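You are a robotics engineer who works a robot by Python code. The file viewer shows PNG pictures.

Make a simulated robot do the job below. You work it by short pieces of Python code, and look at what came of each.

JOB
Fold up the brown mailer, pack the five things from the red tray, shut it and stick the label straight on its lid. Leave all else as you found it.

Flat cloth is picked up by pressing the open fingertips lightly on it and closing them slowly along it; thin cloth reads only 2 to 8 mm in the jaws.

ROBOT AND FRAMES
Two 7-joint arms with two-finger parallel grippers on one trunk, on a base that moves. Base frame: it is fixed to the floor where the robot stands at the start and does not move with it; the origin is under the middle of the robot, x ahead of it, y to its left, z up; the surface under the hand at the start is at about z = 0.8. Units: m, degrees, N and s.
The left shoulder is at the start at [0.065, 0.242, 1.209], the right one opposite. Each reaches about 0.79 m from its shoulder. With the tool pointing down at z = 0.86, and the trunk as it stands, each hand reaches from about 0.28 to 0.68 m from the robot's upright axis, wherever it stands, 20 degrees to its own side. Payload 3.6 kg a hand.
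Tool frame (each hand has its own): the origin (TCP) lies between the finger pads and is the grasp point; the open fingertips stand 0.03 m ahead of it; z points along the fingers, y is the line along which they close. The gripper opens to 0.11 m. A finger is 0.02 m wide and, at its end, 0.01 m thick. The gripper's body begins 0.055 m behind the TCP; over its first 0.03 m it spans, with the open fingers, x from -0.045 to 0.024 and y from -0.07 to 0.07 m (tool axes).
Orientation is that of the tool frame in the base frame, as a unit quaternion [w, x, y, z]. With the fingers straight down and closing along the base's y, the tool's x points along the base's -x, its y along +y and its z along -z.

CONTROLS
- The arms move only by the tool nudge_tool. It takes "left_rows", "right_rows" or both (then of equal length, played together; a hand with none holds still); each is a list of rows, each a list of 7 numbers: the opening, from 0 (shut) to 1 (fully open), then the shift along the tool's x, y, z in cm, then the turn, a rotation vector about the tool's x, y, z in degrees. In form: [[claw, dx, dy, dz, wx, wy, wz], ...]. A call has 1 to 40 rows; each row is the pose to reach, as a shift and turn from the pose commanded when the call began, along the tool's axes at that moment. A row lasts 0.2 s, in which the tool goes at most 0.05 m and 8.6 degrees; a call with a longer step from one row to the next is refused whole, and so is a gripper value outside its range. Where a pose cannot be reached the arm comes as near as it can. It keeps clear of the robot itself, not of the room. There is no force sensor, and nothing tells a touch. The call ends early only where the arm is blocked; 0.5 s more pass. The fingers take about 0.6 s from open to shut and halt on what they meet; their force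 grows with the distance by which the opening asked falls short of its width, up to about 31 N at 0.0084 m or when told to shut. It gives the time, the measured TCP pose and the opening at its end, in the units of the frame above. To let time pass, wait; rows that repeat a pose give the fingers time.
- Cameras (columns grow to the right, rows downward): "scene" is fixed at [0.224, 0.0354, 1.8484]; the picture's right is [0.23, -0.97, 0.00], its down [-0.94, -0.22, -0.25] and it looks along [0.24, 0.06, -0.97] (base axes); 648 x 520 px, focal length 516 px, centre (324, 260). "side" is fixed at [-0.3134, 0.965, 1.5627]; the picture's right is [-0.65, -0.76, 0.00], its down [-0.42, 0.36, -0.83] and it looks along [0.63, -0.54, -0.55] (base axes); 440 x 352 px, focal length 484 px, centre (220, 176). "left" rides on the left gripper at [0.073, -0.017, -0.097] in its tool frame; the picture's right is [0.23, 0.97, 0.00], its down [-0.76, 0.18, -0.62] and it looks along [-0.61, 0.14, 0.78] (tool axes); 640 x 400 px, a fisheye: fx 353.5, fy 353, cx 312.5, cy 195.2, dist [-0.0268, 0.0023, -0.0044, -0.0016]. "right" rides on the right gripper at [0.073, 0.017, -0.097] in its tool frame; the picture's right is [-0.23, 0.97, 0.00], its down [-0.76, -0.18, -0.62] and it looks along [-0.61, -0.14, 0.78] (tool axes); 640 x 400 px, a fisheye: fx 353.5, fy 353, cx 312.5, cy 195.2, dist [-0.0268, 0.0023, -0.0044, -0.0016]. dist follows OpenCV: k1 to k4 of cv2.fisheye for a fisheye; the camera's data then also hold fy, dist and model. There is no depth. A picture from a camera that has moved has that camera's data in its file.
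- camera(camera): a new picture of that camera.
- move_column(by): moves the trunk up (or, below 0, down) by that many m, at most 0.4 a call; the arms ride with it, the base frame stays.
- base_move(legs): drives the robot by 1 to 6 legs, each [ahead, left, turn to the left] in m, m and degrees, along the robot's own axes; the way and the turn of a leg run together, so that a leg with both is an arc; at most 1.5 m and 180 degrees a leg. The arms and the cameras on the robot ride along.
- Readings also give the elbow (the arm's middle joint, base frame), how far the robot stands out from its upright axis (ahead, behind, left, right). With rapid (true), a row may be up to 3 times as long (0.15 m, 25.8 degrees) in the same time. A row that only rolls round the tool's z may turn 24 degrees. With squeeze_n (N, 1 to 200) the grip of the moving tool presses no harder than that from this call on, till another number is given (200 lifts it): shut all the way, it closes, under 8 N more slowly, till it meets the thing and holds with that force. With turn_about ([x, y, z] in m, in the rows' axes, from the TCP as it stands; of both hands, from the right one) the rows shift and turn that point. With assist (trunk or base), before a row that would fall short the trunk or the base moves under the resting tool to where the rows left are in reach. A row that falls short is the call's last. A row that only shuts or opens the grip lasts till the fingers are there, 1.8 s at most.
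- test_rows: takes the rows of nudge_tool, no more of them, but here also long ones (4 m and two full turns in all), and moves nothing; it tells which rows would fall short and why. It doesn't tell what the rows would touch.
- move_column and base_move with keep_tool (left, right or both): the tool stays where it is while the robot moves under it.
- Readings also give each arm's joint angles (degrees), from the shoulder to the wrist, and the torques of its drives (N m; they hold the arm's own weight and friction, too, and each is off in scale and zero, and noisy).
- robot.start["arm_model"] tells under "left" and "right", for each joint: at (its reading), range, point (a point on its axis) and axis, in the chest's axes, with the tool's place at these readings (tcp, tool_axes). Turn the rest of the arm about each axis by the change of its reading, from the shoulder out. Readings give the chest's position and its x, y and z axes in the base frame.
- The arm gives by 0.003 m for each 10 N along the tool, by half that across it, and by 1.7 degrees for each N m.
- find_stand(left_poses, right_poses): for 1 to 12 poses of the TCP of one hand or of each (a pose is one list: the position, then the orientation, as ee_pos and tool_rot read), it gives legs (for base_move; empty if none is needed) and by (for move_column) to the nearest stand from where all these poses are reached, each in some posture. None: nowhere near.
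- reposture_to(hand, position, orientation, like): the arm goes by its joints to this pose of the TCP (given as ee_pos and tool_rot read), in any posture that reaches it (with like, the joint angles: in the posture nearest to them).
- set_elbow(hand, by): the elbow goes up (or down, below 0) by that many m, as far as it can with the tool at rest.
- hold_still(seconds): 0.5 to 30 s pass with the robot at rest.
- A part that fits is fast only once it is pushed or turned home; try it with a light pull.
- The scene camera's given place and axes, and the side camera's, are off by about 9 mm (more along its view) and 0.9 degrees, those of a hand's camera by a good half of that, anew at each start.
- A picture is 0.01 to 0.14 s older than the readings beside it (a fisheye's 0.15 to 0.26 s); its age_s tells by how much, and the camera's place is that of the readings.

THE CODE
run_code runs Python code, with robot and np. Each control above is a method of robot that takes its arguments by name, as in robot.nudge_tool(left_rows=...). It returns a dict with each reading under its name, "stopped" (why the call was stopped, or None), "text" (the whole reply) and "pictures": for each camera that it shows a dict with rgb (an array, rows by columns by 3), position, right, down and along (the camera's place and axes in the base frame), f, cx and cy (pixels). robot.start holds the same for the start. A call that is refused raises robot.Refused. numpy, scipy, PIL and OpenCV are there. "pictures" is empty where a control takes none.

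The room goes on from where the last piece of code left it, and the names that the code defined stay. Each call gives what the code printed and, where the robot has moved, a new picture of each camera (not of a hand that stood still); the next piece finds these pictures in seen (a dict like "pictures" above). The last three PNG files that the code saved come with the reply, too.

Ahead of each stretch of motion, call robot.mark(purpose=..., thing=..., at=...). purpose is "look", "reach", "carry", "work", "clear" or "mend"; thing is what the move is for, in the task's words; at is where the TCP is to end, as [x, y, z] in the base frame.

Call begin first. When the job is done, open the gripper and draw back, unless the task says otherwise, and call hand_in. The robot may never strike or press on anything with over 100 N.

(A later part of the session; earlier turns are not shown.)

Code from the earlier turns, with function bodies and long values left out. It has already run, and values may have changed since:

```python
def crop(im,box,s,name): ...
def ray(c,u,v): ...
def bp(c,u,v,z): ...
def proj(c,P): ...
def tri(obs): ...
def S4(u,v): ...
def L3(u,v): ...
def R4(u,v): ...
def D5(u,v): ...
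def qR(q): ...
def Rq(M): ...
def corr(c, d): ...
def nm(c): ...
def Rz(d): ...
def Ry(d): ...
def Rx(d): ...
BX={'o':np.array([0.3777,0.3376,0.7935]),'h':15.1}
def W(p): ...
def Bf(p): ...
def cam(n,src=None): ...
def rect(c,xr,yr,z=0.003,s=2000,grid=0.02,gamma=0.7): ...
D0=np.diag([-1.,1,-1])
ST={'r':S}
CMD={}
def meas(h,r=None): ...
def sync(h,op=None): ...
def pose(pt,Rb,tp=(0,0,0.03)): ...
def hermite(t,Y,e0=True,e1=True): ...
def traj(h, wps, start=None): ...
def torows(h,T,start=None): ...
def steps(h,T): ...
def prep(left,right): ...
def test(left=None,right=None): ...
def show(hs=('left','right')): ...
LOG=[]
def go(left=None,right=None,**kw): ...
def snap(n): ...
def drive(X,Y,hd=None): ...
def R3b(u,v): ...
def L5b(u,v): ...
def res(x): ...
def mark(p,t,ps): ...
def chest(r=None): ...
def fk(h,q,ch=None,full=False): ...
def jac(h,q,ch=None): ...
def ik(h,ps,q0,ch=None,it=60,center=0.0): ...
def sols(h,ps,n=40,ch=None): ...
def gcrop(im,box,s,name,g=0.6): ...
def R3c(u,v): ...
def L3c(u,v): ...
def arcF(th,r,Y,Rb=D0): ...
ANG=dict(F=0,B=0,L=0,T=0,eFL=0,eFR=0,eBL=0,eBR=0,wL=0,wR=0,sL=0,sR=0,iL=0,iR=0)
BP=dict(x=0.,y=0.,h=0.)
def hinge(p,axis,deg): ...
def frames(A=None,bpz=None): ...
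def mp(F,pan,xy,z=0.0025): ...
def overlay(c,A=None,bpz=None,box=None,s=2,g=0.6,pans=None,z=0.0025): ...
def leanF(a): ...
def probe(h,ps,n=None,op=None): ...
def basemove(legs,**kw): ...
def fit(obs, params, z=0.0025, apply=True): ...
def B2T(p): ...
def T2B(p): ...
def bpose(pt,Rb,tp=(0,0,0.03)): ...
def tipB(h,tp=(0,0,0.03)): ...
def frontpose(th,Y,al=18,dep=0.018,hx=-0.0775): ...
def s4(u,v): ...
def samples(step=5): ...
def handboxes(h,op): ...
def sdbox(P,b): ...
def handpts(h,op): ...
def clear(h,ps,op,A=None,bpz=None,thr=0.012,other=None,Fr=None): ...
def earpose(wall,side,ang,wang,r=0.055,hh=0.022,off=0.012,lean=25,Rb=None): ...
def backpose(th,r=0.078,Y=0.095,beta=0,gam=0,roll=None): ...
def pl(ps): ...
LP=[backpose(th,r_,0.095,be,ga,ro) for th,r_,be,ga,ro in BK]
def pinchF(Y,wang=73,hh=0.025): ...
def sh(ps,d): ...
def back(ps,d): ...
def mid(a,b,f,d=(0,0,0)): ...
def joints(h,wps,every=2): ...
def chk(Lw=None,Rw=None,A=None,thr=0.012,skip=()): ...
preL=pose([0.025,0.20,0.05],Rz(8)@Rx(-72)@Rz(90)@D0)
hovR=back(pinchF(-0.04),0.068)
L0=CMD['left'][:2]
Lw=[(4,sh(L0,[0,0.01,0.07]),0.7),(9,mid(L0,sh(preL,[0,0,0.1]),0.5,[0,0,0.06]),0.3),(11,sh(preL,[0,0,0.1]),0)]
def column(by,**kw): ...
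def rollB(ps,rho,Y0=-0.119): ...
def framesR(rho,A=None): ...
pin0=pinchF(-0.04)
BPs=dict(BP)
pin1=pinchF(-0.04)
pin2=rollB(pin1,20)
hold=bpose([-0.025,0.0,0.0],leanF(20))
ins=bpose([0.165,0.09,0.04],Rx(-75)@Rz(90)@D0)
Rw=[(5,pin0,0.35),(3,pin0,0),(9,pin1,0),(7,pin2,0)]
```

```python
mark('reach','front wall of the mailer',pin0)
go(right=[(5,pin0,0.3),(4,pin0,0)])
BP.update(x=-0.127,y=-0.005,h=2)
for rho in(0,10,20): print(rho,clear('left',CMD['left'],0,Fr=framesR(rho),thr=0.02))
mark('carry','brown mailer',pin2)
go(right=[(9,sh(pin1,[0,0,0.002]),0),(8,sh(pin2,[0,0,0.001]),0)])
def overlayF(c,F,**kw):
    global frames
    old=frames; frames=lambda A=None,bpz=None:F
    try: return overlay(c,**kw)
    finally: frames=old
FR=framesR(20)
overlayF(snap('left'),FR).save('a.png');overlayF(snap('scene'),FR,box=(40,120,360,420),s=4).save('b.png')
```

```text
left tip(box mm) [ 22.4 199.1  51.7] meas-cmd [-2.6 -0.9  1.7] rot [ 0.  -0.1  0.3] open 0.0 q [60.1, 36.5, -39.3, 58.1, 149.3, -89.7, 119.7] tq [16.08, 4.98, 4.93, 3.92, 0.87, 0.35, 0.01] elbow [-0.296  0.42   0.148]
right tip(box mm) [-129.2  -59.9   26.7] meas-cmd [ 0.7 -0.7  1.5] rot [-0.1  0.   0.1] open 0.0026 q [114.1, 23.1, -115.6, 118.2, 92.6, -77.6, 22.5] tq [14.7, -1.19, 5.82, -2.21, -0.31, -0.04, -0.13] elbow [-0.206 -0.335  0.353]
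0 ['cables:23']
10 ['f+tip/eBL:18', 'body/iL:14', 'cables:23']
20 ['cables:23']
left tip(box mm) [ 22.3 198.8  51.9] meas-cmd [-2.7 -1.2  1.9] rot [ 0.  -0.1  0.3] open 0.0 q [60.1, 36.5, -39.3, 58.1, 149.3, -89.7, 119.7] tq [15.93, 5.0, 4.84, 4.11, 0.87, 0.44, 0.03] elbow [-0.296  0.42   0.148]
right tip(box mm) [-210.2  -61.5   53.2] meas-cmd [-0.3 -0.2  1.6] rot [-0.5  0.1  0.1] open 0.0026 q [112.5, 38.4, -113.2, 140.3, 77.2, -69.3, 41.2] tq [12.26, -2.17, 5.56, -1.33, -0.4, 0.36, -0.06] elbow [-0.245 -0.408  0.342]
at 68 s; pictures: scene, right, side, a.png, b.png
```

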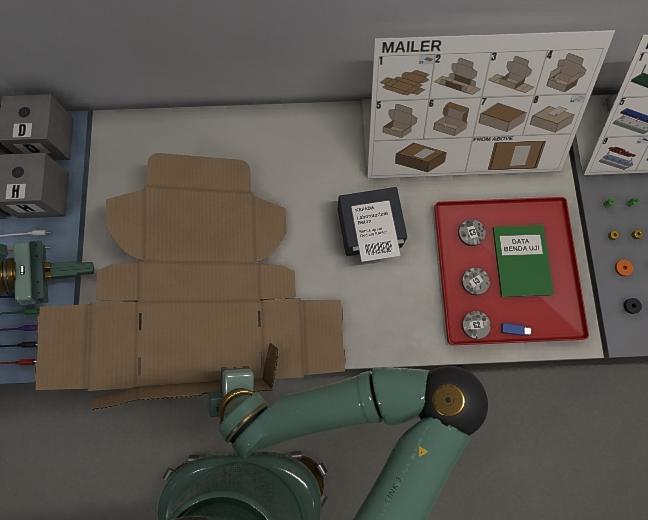

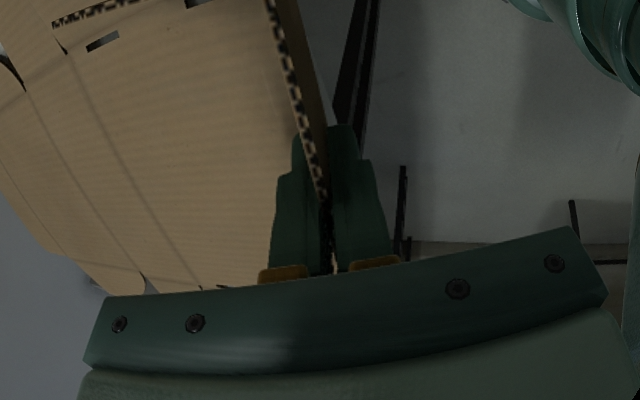

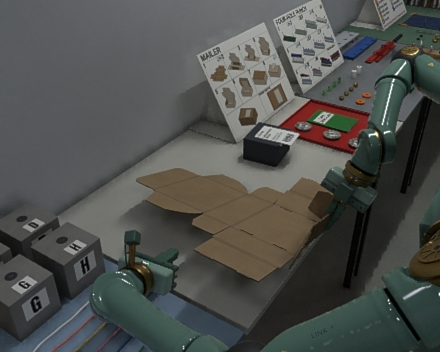

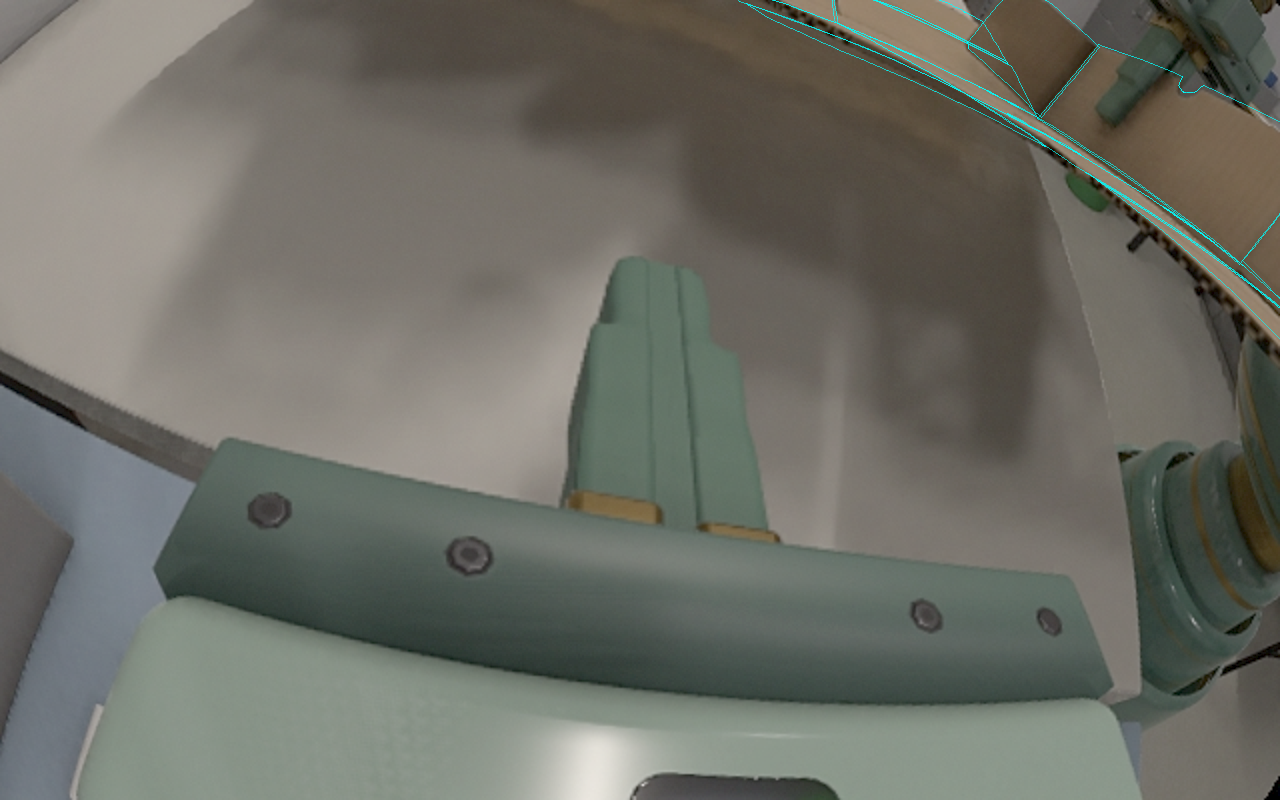

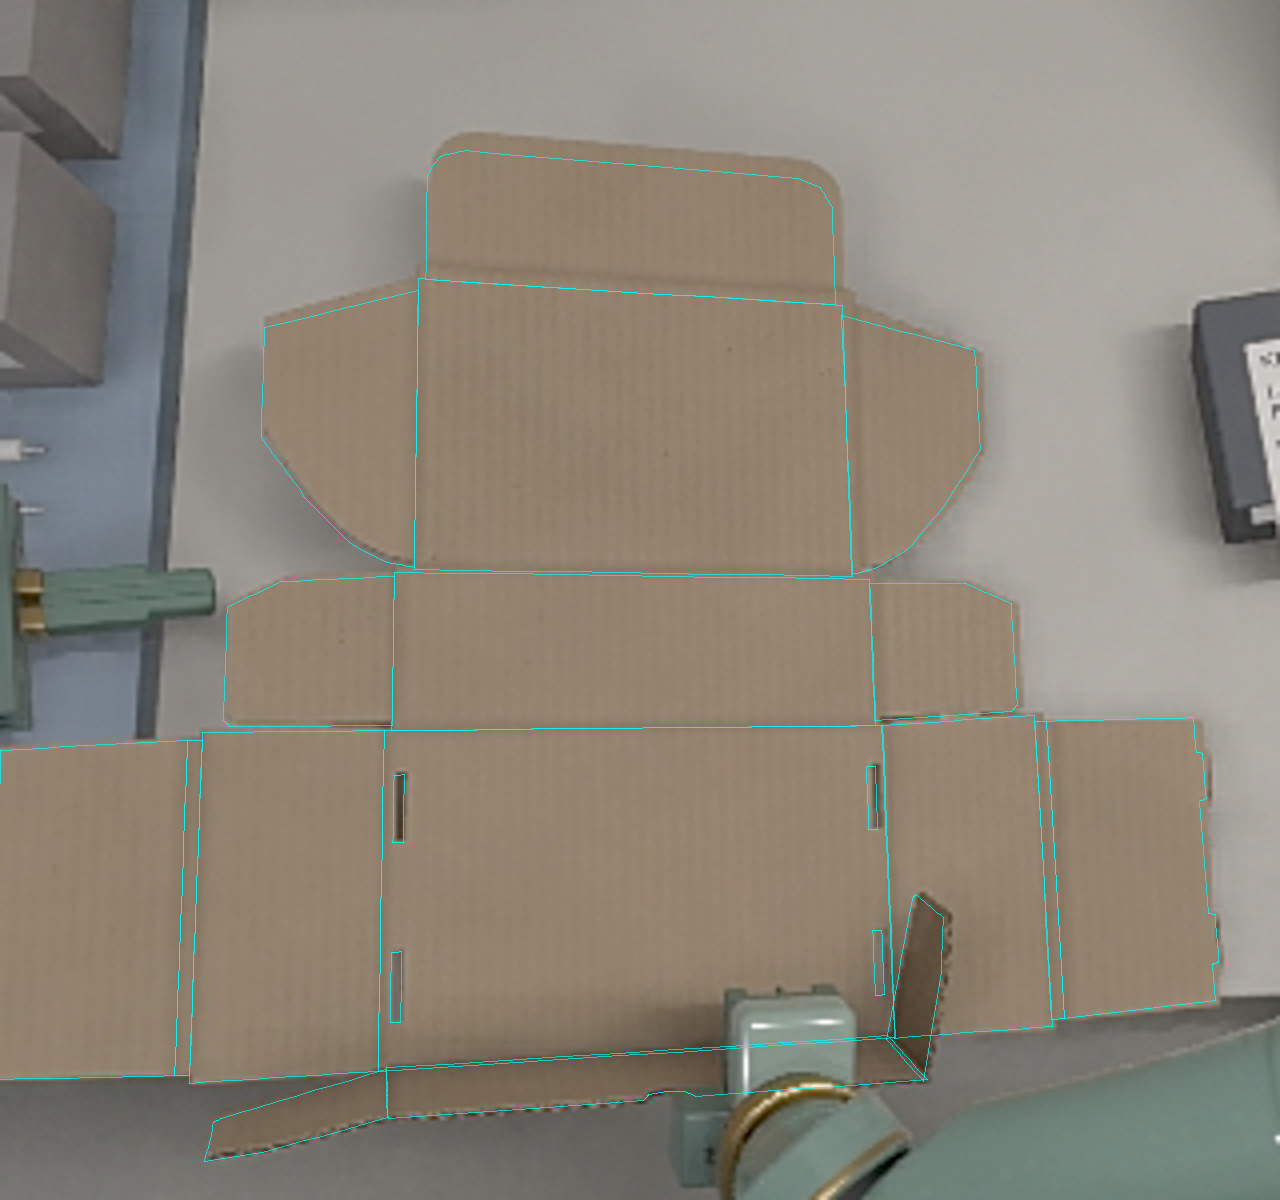

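```python
def Lp(rho,th,r_,be,ga,ro,Y=0.097): return rollB(backpose(th,r_,Y,be,ga,ro),rho)
SEQ=[(20,0,0.088,0,0,0,73),(16,12,0.092,0,2,9,78),(11,25,0.097,0,5,20,83),(5,39,0.102,0,8,31,88),(0,52,0.104,0,10,42,90)]
under=sh(Lp(20,0,0.088,0,0,0),[0,0.006,-0.017])
Lw=[(8,under,0),(3,Lp(20,0,0.088,0,0,0),0)]+[(2,Lp(*s_[:6]),0) for s_ in SEQ[1:]]
Rw=[(11,CMD['right'][:2],0)]+[(2,rollB(pinchF(-0.04,s_[6]),s_[0]),0) for s_ in SEQ[1:]]
for p in traj('left',Lw[:1]): print(clear('left',p,0,Fr=FR))
for s_ in SEQ: print(s_,clear('left',Lp(*s_[:6]),0,Fr=framesR(s_[0],{'B':s_[1],'F':s_[6]})))
test(Lw,Rw)
```

```text
[]
[]
[]
[]
[]
[]
['body/eBL:6', 'body/wL:11']
['body/eBL:4', 'body/wL:7']
(20, 0, 0.088, 0, 0, 0, 73) ['f+tip/B:1', 'f+/B:10', 'f-tip/B:10', 'f+tip/L:-0', 'f-tip/L:-0', 'f+tip/eBL:2', 'f+/eBL:-1', 'body/eBL:-7', 'f+tip/wL:-0', 'f+/wL:-1', 'f-tip/wL:-0', 'f-/wL:-1', 'body/wL:5']
(16, 12, 0.092, 0, 2, 9, 78) ['f+tip/B:5', 'f+/B:11', 'f+tip/L:0', 'f-tip/L:1', 'f+tip/eBL:8', 'f+/eBL:2', 'body/eBL:-6', 'f+tip/wL:0', 'f+/wL:-1', 'f-tip/wL:1', 'f-/wL:-0', 'body/wL:2']
(11, 25, 0.097, 0, 5, 20, 83) ['f+tip/B:10', 'f+tip/L:0', 'f-tip/L:1', 'f+/eBL:9', 'body/eBL:-4', 'f+tip/wL:0', 'f+/wL:-1', 'f-tip/wL:1', 'f-/wL:-0', 'body/wL:-1']
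(5, 39, 0.102, 0, 8, 31, 88) ['f+tip/L:0', 'f-tip/L:1', 'body/eBL:-0', 'f+tip/wL:0', 'f+/wL:-2', 'f-tip/wL:1', 'f-/wL:0', 'body/wL:-4']
(0, 52, 0.104, 0, 10, 42, 90) ['f+tip/L:0', 'f-tip/L:2', 'body/eBL:2', 'f+tip/wL:0', 'f+/wL:-2', 'f-tip/wL:2', 'f-/wL:1', 'body/wL:-5', 'table:10']
left rows 19 max step [0.019 7.268]
right rows 19 max step [0.006 4.07 ]
every row is in reach
at 68 s; pictures: scene, side
```

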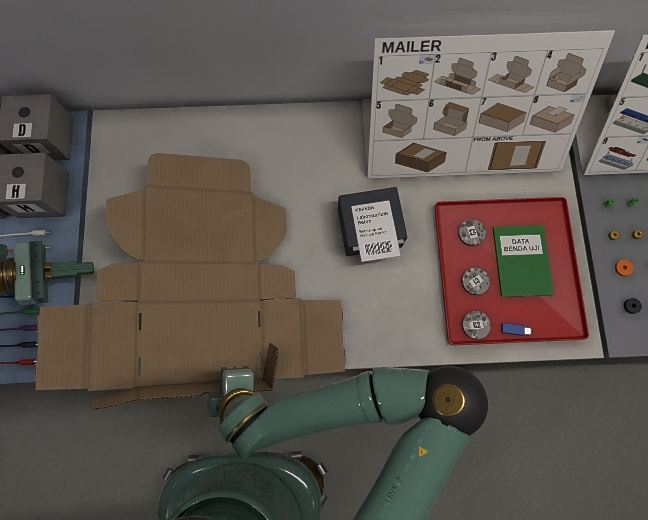

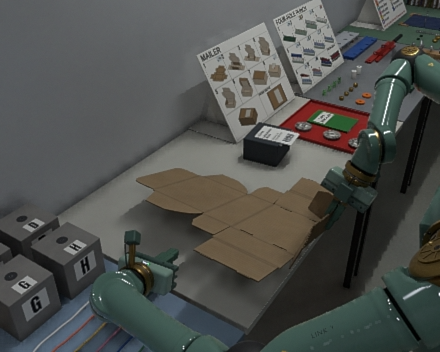

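```python
SEQ=[(20,0,0.088,7,0,0,73),(16,12,0.092,6,2,9,78),(11,25,0.097,4,5,20,83),(5,39,0.102,2,8,32,88),(0,52,0.104,1,10,45,90)]
under=sh(Lp(*SEQ[0][:6]),[0,0.004,-0.012])
print(clear('left',under,0,Fr=FR))
mark('reach','back wall of the mailer',under)
go(left=[(8,under,0)])
overlayF(snap('left'),FR).save('a.png');overlayF(snap('side'),FR,box=(90,150,380,320),s=5).save('b.png')
```

```text
['body/eBL:9', 'body/wL:12']
left tip(box mm) [33.1 90.9 55.3] meas-cmd [-2.3 -1.2  2.8] rot [-0.2 -0.2  0.4] open 0.0 q [63.0, 21.7, -37.9, 50.2, 145.2, -90.6, 118.2] tq [17.47, 1.76, 4.25, 4.69, 1.02, 0.3, 0.0] elbow [-0.262  0.344  0.133]
right tip(box mm) [-210.5  -61.4   53.1] meas-cmd [-0.6 -0.1  1.4] rot [-0.4 -0.   0.2] open 0.0026 q [112.5, 38.5, -113.2, 140.5, 77.0, -69.4, 41.2] tq [11.74, -2.15, 5.0, -1.19, -0.28, 0.05, 0.03] elbow [-0.246 -0.411  0.338]
at 70 s; pictures: scene, left, side, a.png, b.png
```

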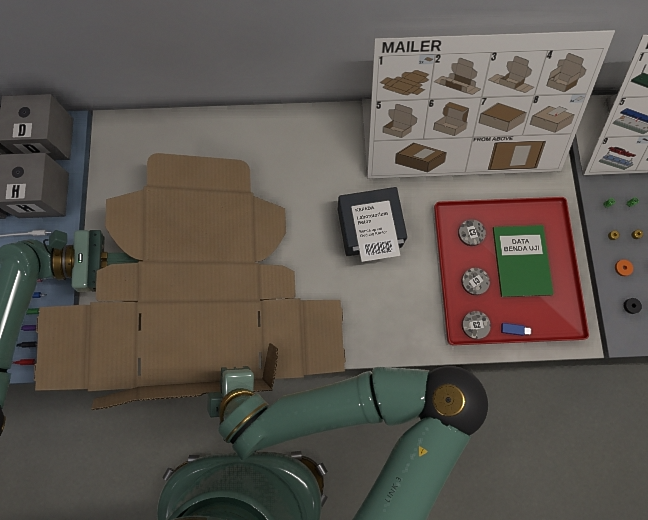

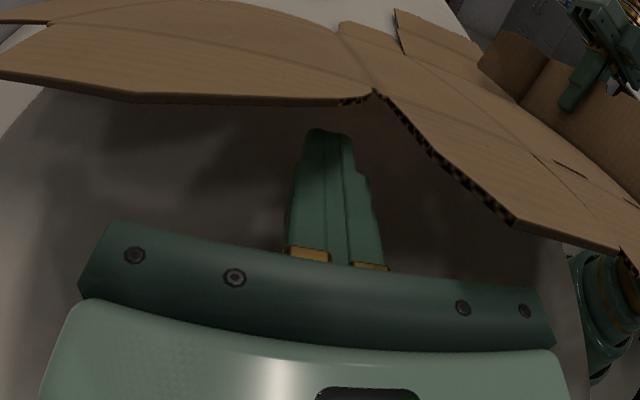

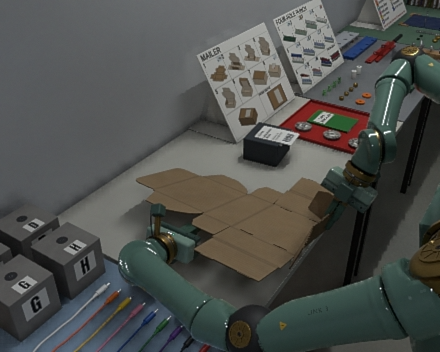

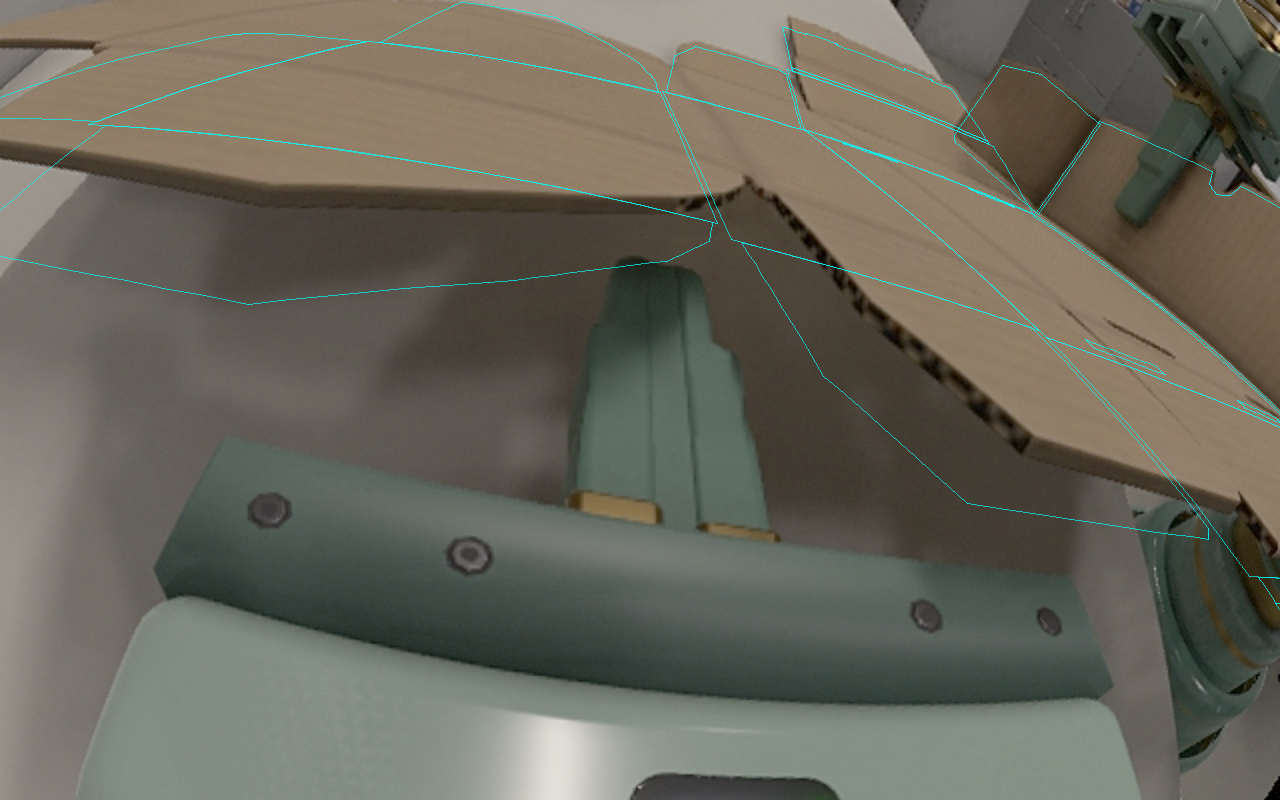

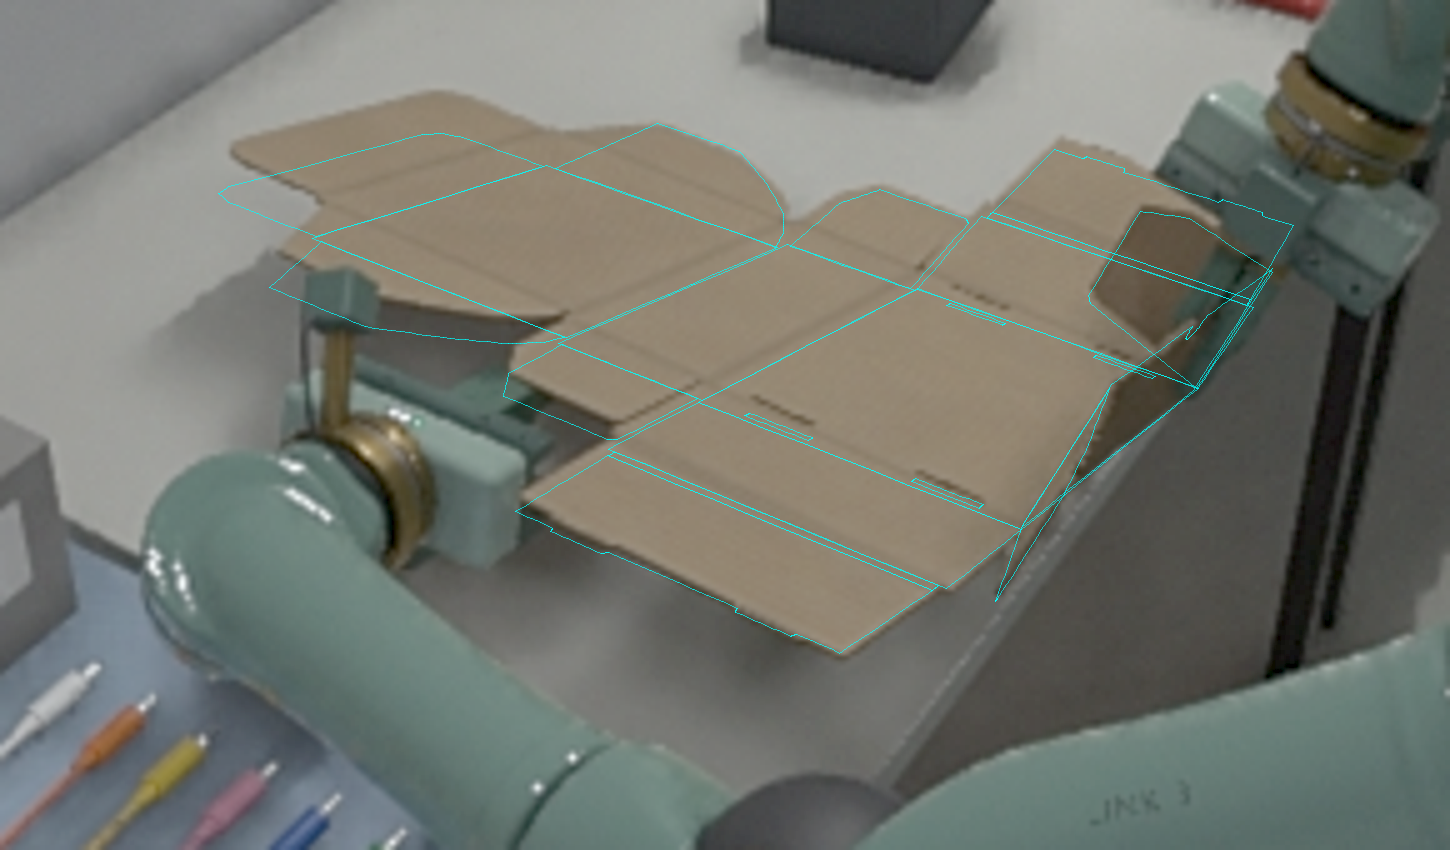

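```python
Lw=[(3,Lp(*SEQ[0][:6]),0)]+[(2,Lp(*s_[:6]),0) for s_ in SEQ[1:-1]]+[(3,Lp(*SEQ[-1][:6]),0)]
Rw=[(3,CMD['right'][:2],0)]+[(2,rollB(pinchF(-0.04,s_[6]),s_[0]),0) for s_ in SEQ[1:-1]]+[(3,pinchF(-0.04,90),0)]
mark('work','back wall of the mailer',Lw[-1][1])
go(Lw,Rw)
ANG.update(F=90,B=52)
overlay(snap('left')).save('a.png');overlay(snap('side'),box=(90,120,380,320),s=5).save('b.png')
```

```text
left tip(box mm) [18.7 96.6 77.4] meas-cmd [-2.1 -0.6  1.8] rot [-0.3 -0.2  0.4] open 0.0 q [62.6, 13.2, -16.7, 42.6, 141.8, -114.2, 82.5] tq [20.0, 0.06, 2.4, 6.66, 1.89, 0.59, 0.14] elbow [-0.252  0.31   0.128]
right tip(box mm) [-201.8  -45.8   31.5] meas-cmd [1.2 1.9 5.3] rot [ 1.6 -1.1 -0.2] open 0.0027 q [117.0, 19.5, -115.8, 119.2, 111.7, -75.4, 26.0] tq [12.73, -1.95, 4.34, -2.16, 0.06, -0.19, -0.15] elbow [-0.206 -0.314  0.371]
at 73 s; pictures: scene, right, left, side, a.png, b.png
```

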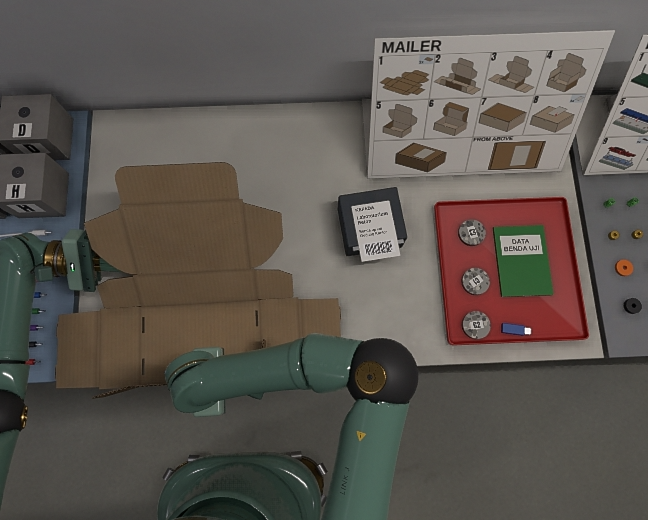

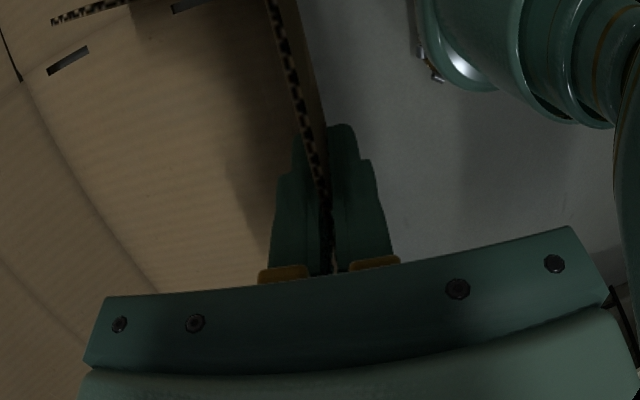

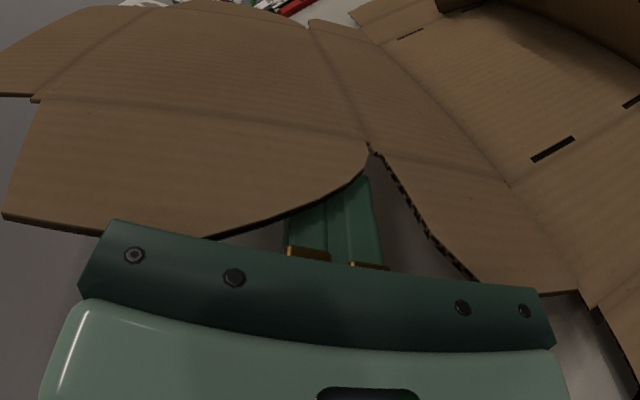

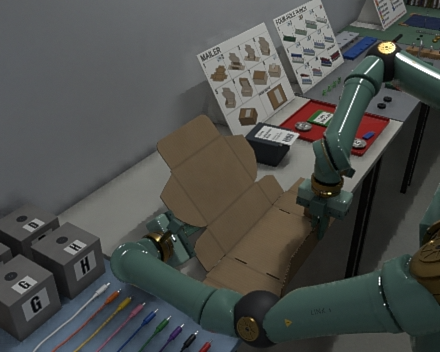

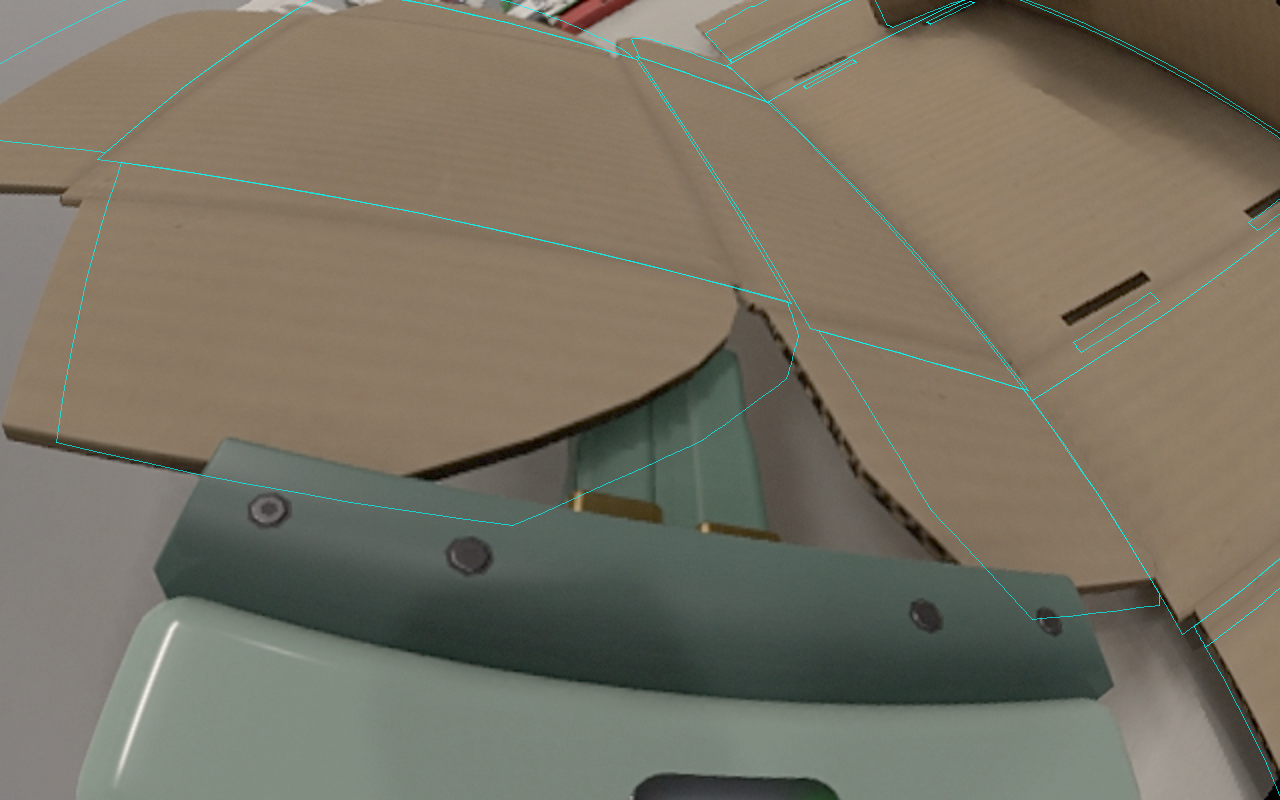

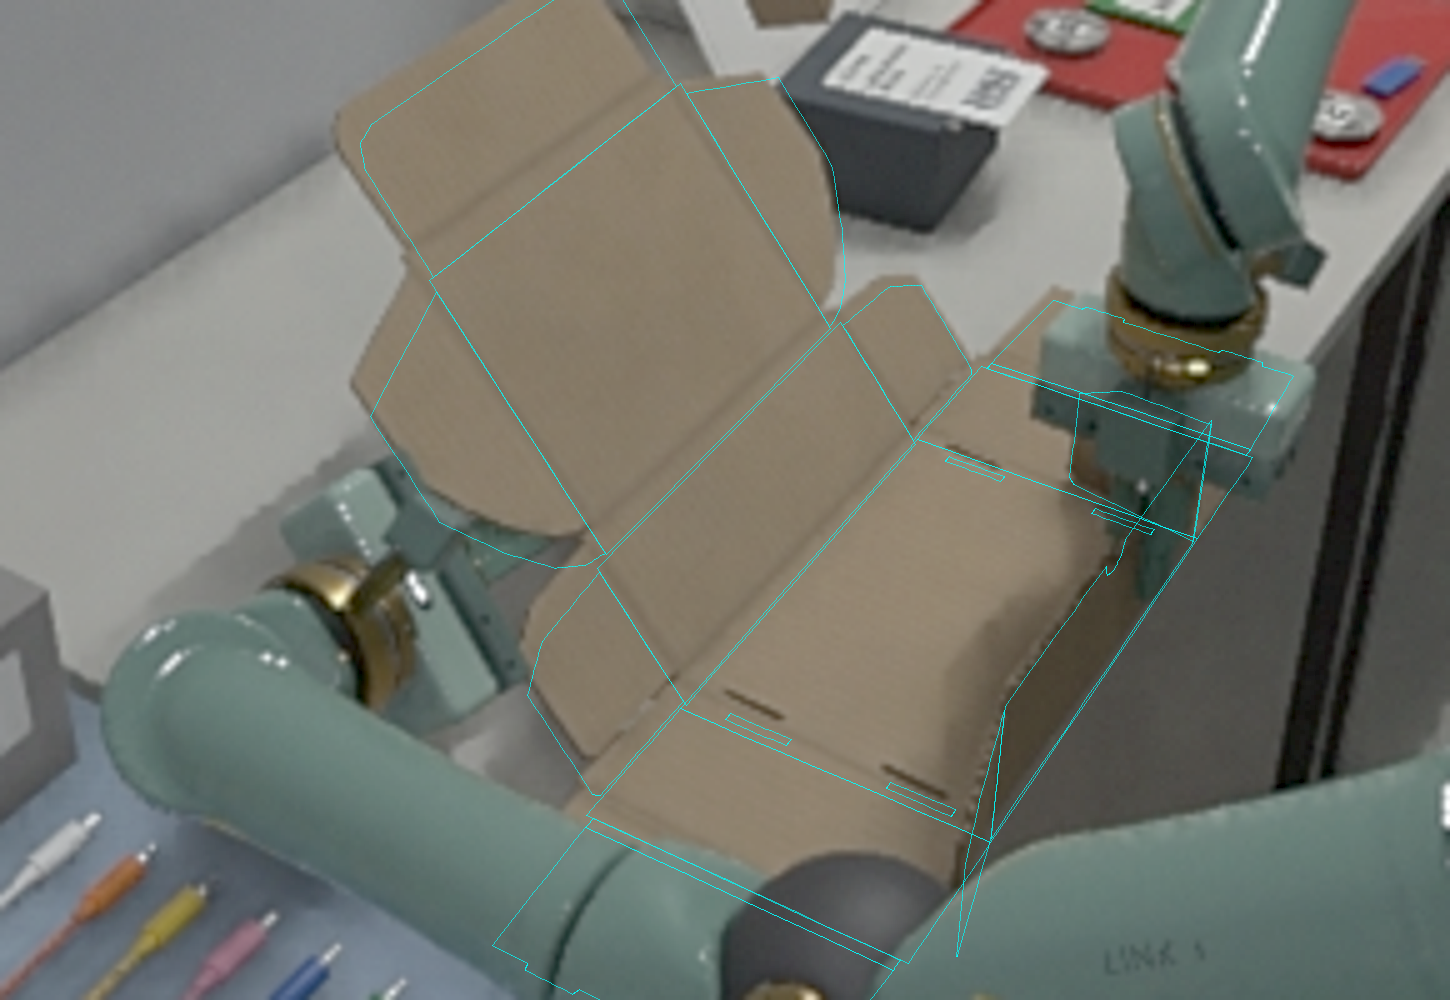

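```python
BK=[(62,0.096,3,12,55),(76,0.084,8,14,68),(92,0.074,12,18,80),(105,0.07,17,20,88),(120,0.068,24,20,90),(135,0.066,30,18,90),(148,0.064,34,18,90)]
LP=[backpose(th,r_,0.095,be,ga,ro) for th,r_,be,ga,ro in BK]
for (th,*_),ps in zip(BK,LP): print(th,[s_ for s_ in clear('left',ps,0,{'B':th,'L':min(0,102-th),'eBL':min(0,(127-th)*1.1)},other=CMD['right']) if not s_.startswith('f')])
go(left=[(2,LP[0],0),(2,LP[1],0),(3,LP[2],0)])
ANG.update(B=92)
overlay(snap('left')).save('a.png');overlay(snap('scene'),box=(40,200,360,420),s=4).save('b.png')
```

```text
62 ['body/eBL:1', 'body/wL:-5', 'table:15']
76 ['body/eBL:2', 'body/wL:3']
92 ['body/eBL:5', 'body/wL:10']
105 ['body/eBL:8', 'cam/wL:11']
120 ['cam/wL:3']
135 ['body/eBL:11', 'cam/wL:2']
148 ['body/eBL:9', 'body/wL:6', 'cam/wL:10']
left tip(box mm) [-42.8  96.3  83.6] meas-cmd [-0.2  3.3  8. ] rot [-1.9 -0.7  0.6] open 0.0 q [51.5, 17.2, -14.6, 71.6, 136.5, -116.8, 66.8] tq [12.15, -1.22, -2.03, 5.31, 0.02, -0.65, 0.3] elbow [-0.295  0.333  0.093]
right tip(box mm) [-203.3  -50.1   28. ] meas-cmd [-0.2 -2.4  1.8] rot [ 0.2  0.5 -1. ] open 0.0028 q [117.1, 19.0, -116.3, 118.3, 114.1, -76.2, 25.8] tq [13.7, -3.52, 7.48, -3.11, -1.07, 0.64, -0.77] elbow [-0.206 -0.311  0.371]
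at 75 s; pictures: scene, right, left, side, a.png, b.png
```

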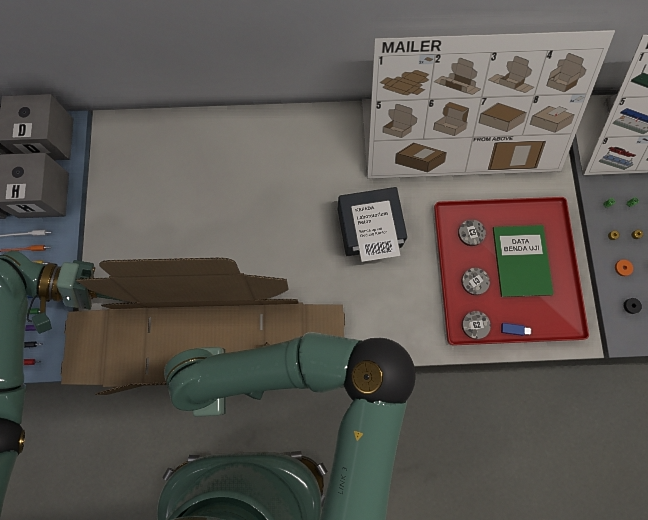

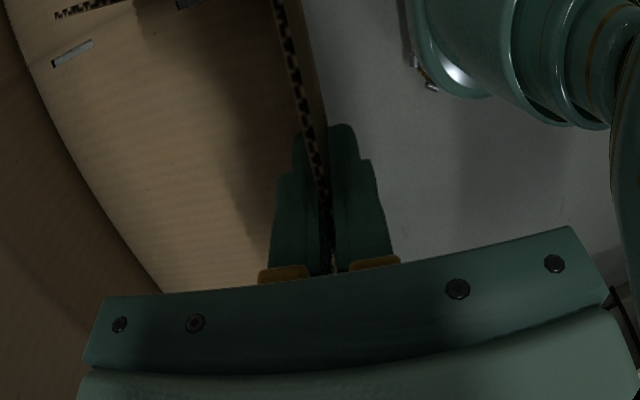

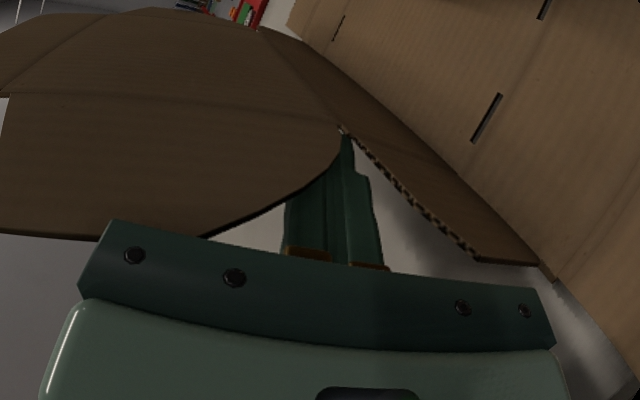

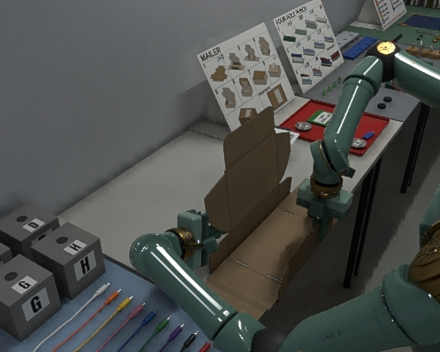

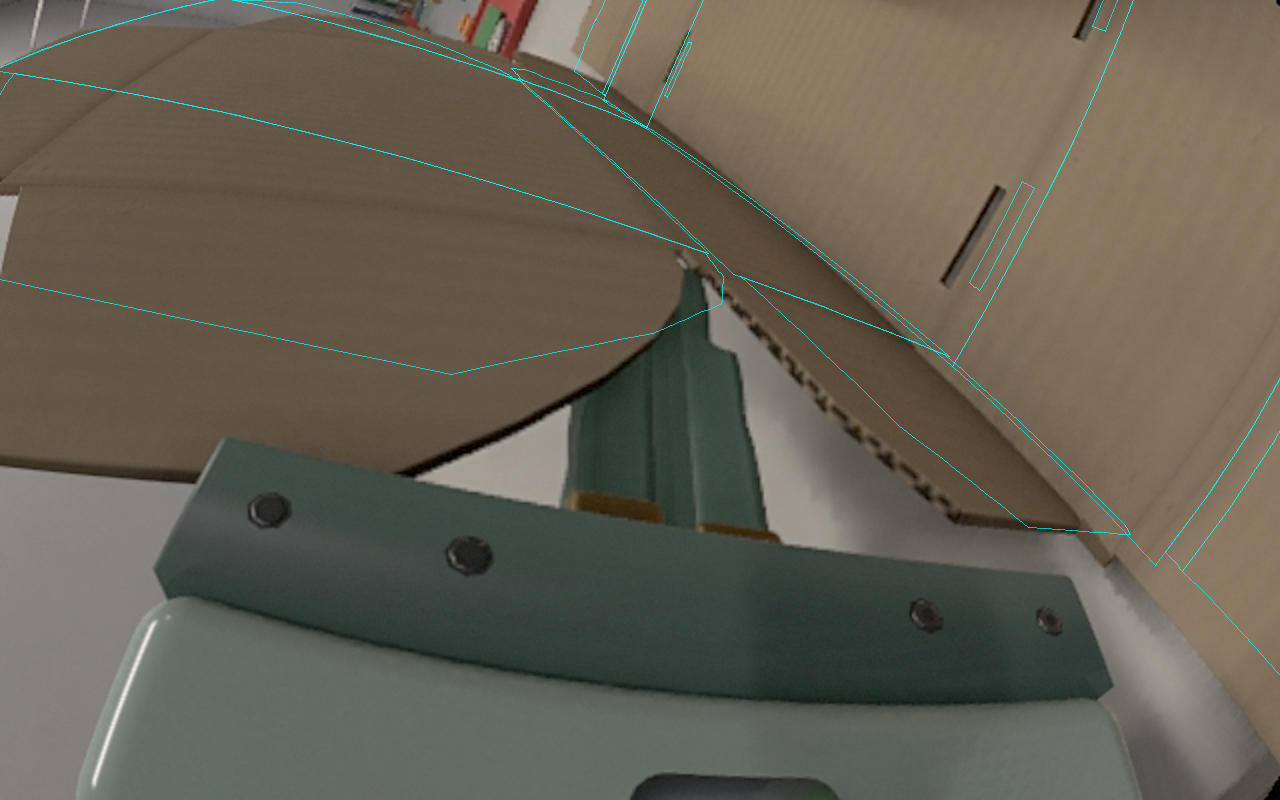

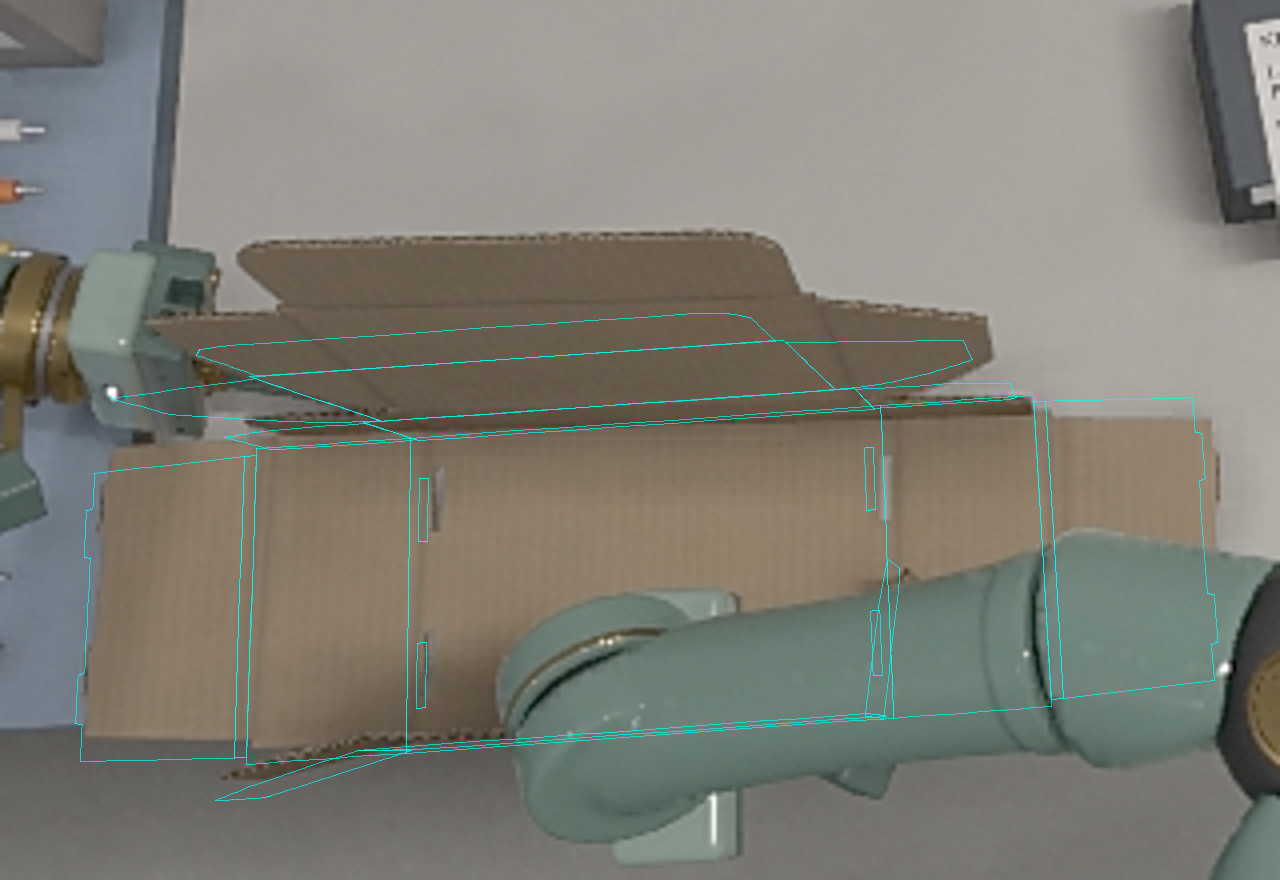

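```python
cl,cs,cd,cr=snap('left'),snap('scene'),snap('side'),snap('right')
def s4(u,v,o=(40,200)): return (o[0]+u/4-.5,o[1]+v/4-.5)
def h2(u,v): return (u/2-.5,v/2-.5)
ANG.update(B=86,L=-8)
fit([(cl,'base',(25,112),h2(999,187)),(cl,'base',(56.5,112),h2(946,286)),(cl,'base',(-25,112),h2(1080,39)),(cl,'eBL',(136,188),h2(960,514)),(cl,'L',(156,107),h2(678,251)),(cl,'wL',(298,106.5),h2(20,188)),
(cs,'iR',(70.5,-277.3),s4(1211,418)),(cs,'iL',(70.5,277.3),s4(114,450)),(cs,'iL',(-70.5,277.3),s4(85,735)),(cs,'wR',(274,-176),s4(987,317)),(cs,'wL',(274,176),s4(146,322)),(cs,'L',(304,-106.5),s4(816,295)),(cs,'base',(56.5,-112),s4(887,457))],['x','y','h','B','L','wL','wR'])
p,M=meas('left');print(clear('left',(p,M),0),tipB('left'))
overlay(cd,box=(110,90,380,330),s=5).save('b.png');overlay(cl).save('a.png')
```

```text
{'x': np.float64(-126.9), 'y': np.float64(-12.2), 'h': np.float64(-0.4), 'B': np.float64(92.2), 'L': np.float64(-8.9), 'wL': np.float64(-6.1), 'wR': np.float64(0.4)} res [ 0.1  0.4 -1.  -0.8 -1.9 -1.   0.7  3.   1.   0.1  3.   0.1  0.7  0.5  0.6 -0.1  1.4  0.4  0.1  0.  -0.5 -0.1 -1.5  0.5  0.2 -0.2]
['f+tip/B:-2', 'f-tip/B:6', 'f+tip/L:2', 'f-tip/L:-1', 'f+tip/eBL:-0', 'f+/eBL:3', 'f-tip/eBL:10', 'f+tip/wL:-4', 'f+/wL:-1', 'f-tip/wL:-3', 'f-/wL:-4', 'body/wL:-5'] [ 83.2394 109.0912  83.633 ]
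at 75 s; pictures: b.png, a.png
```

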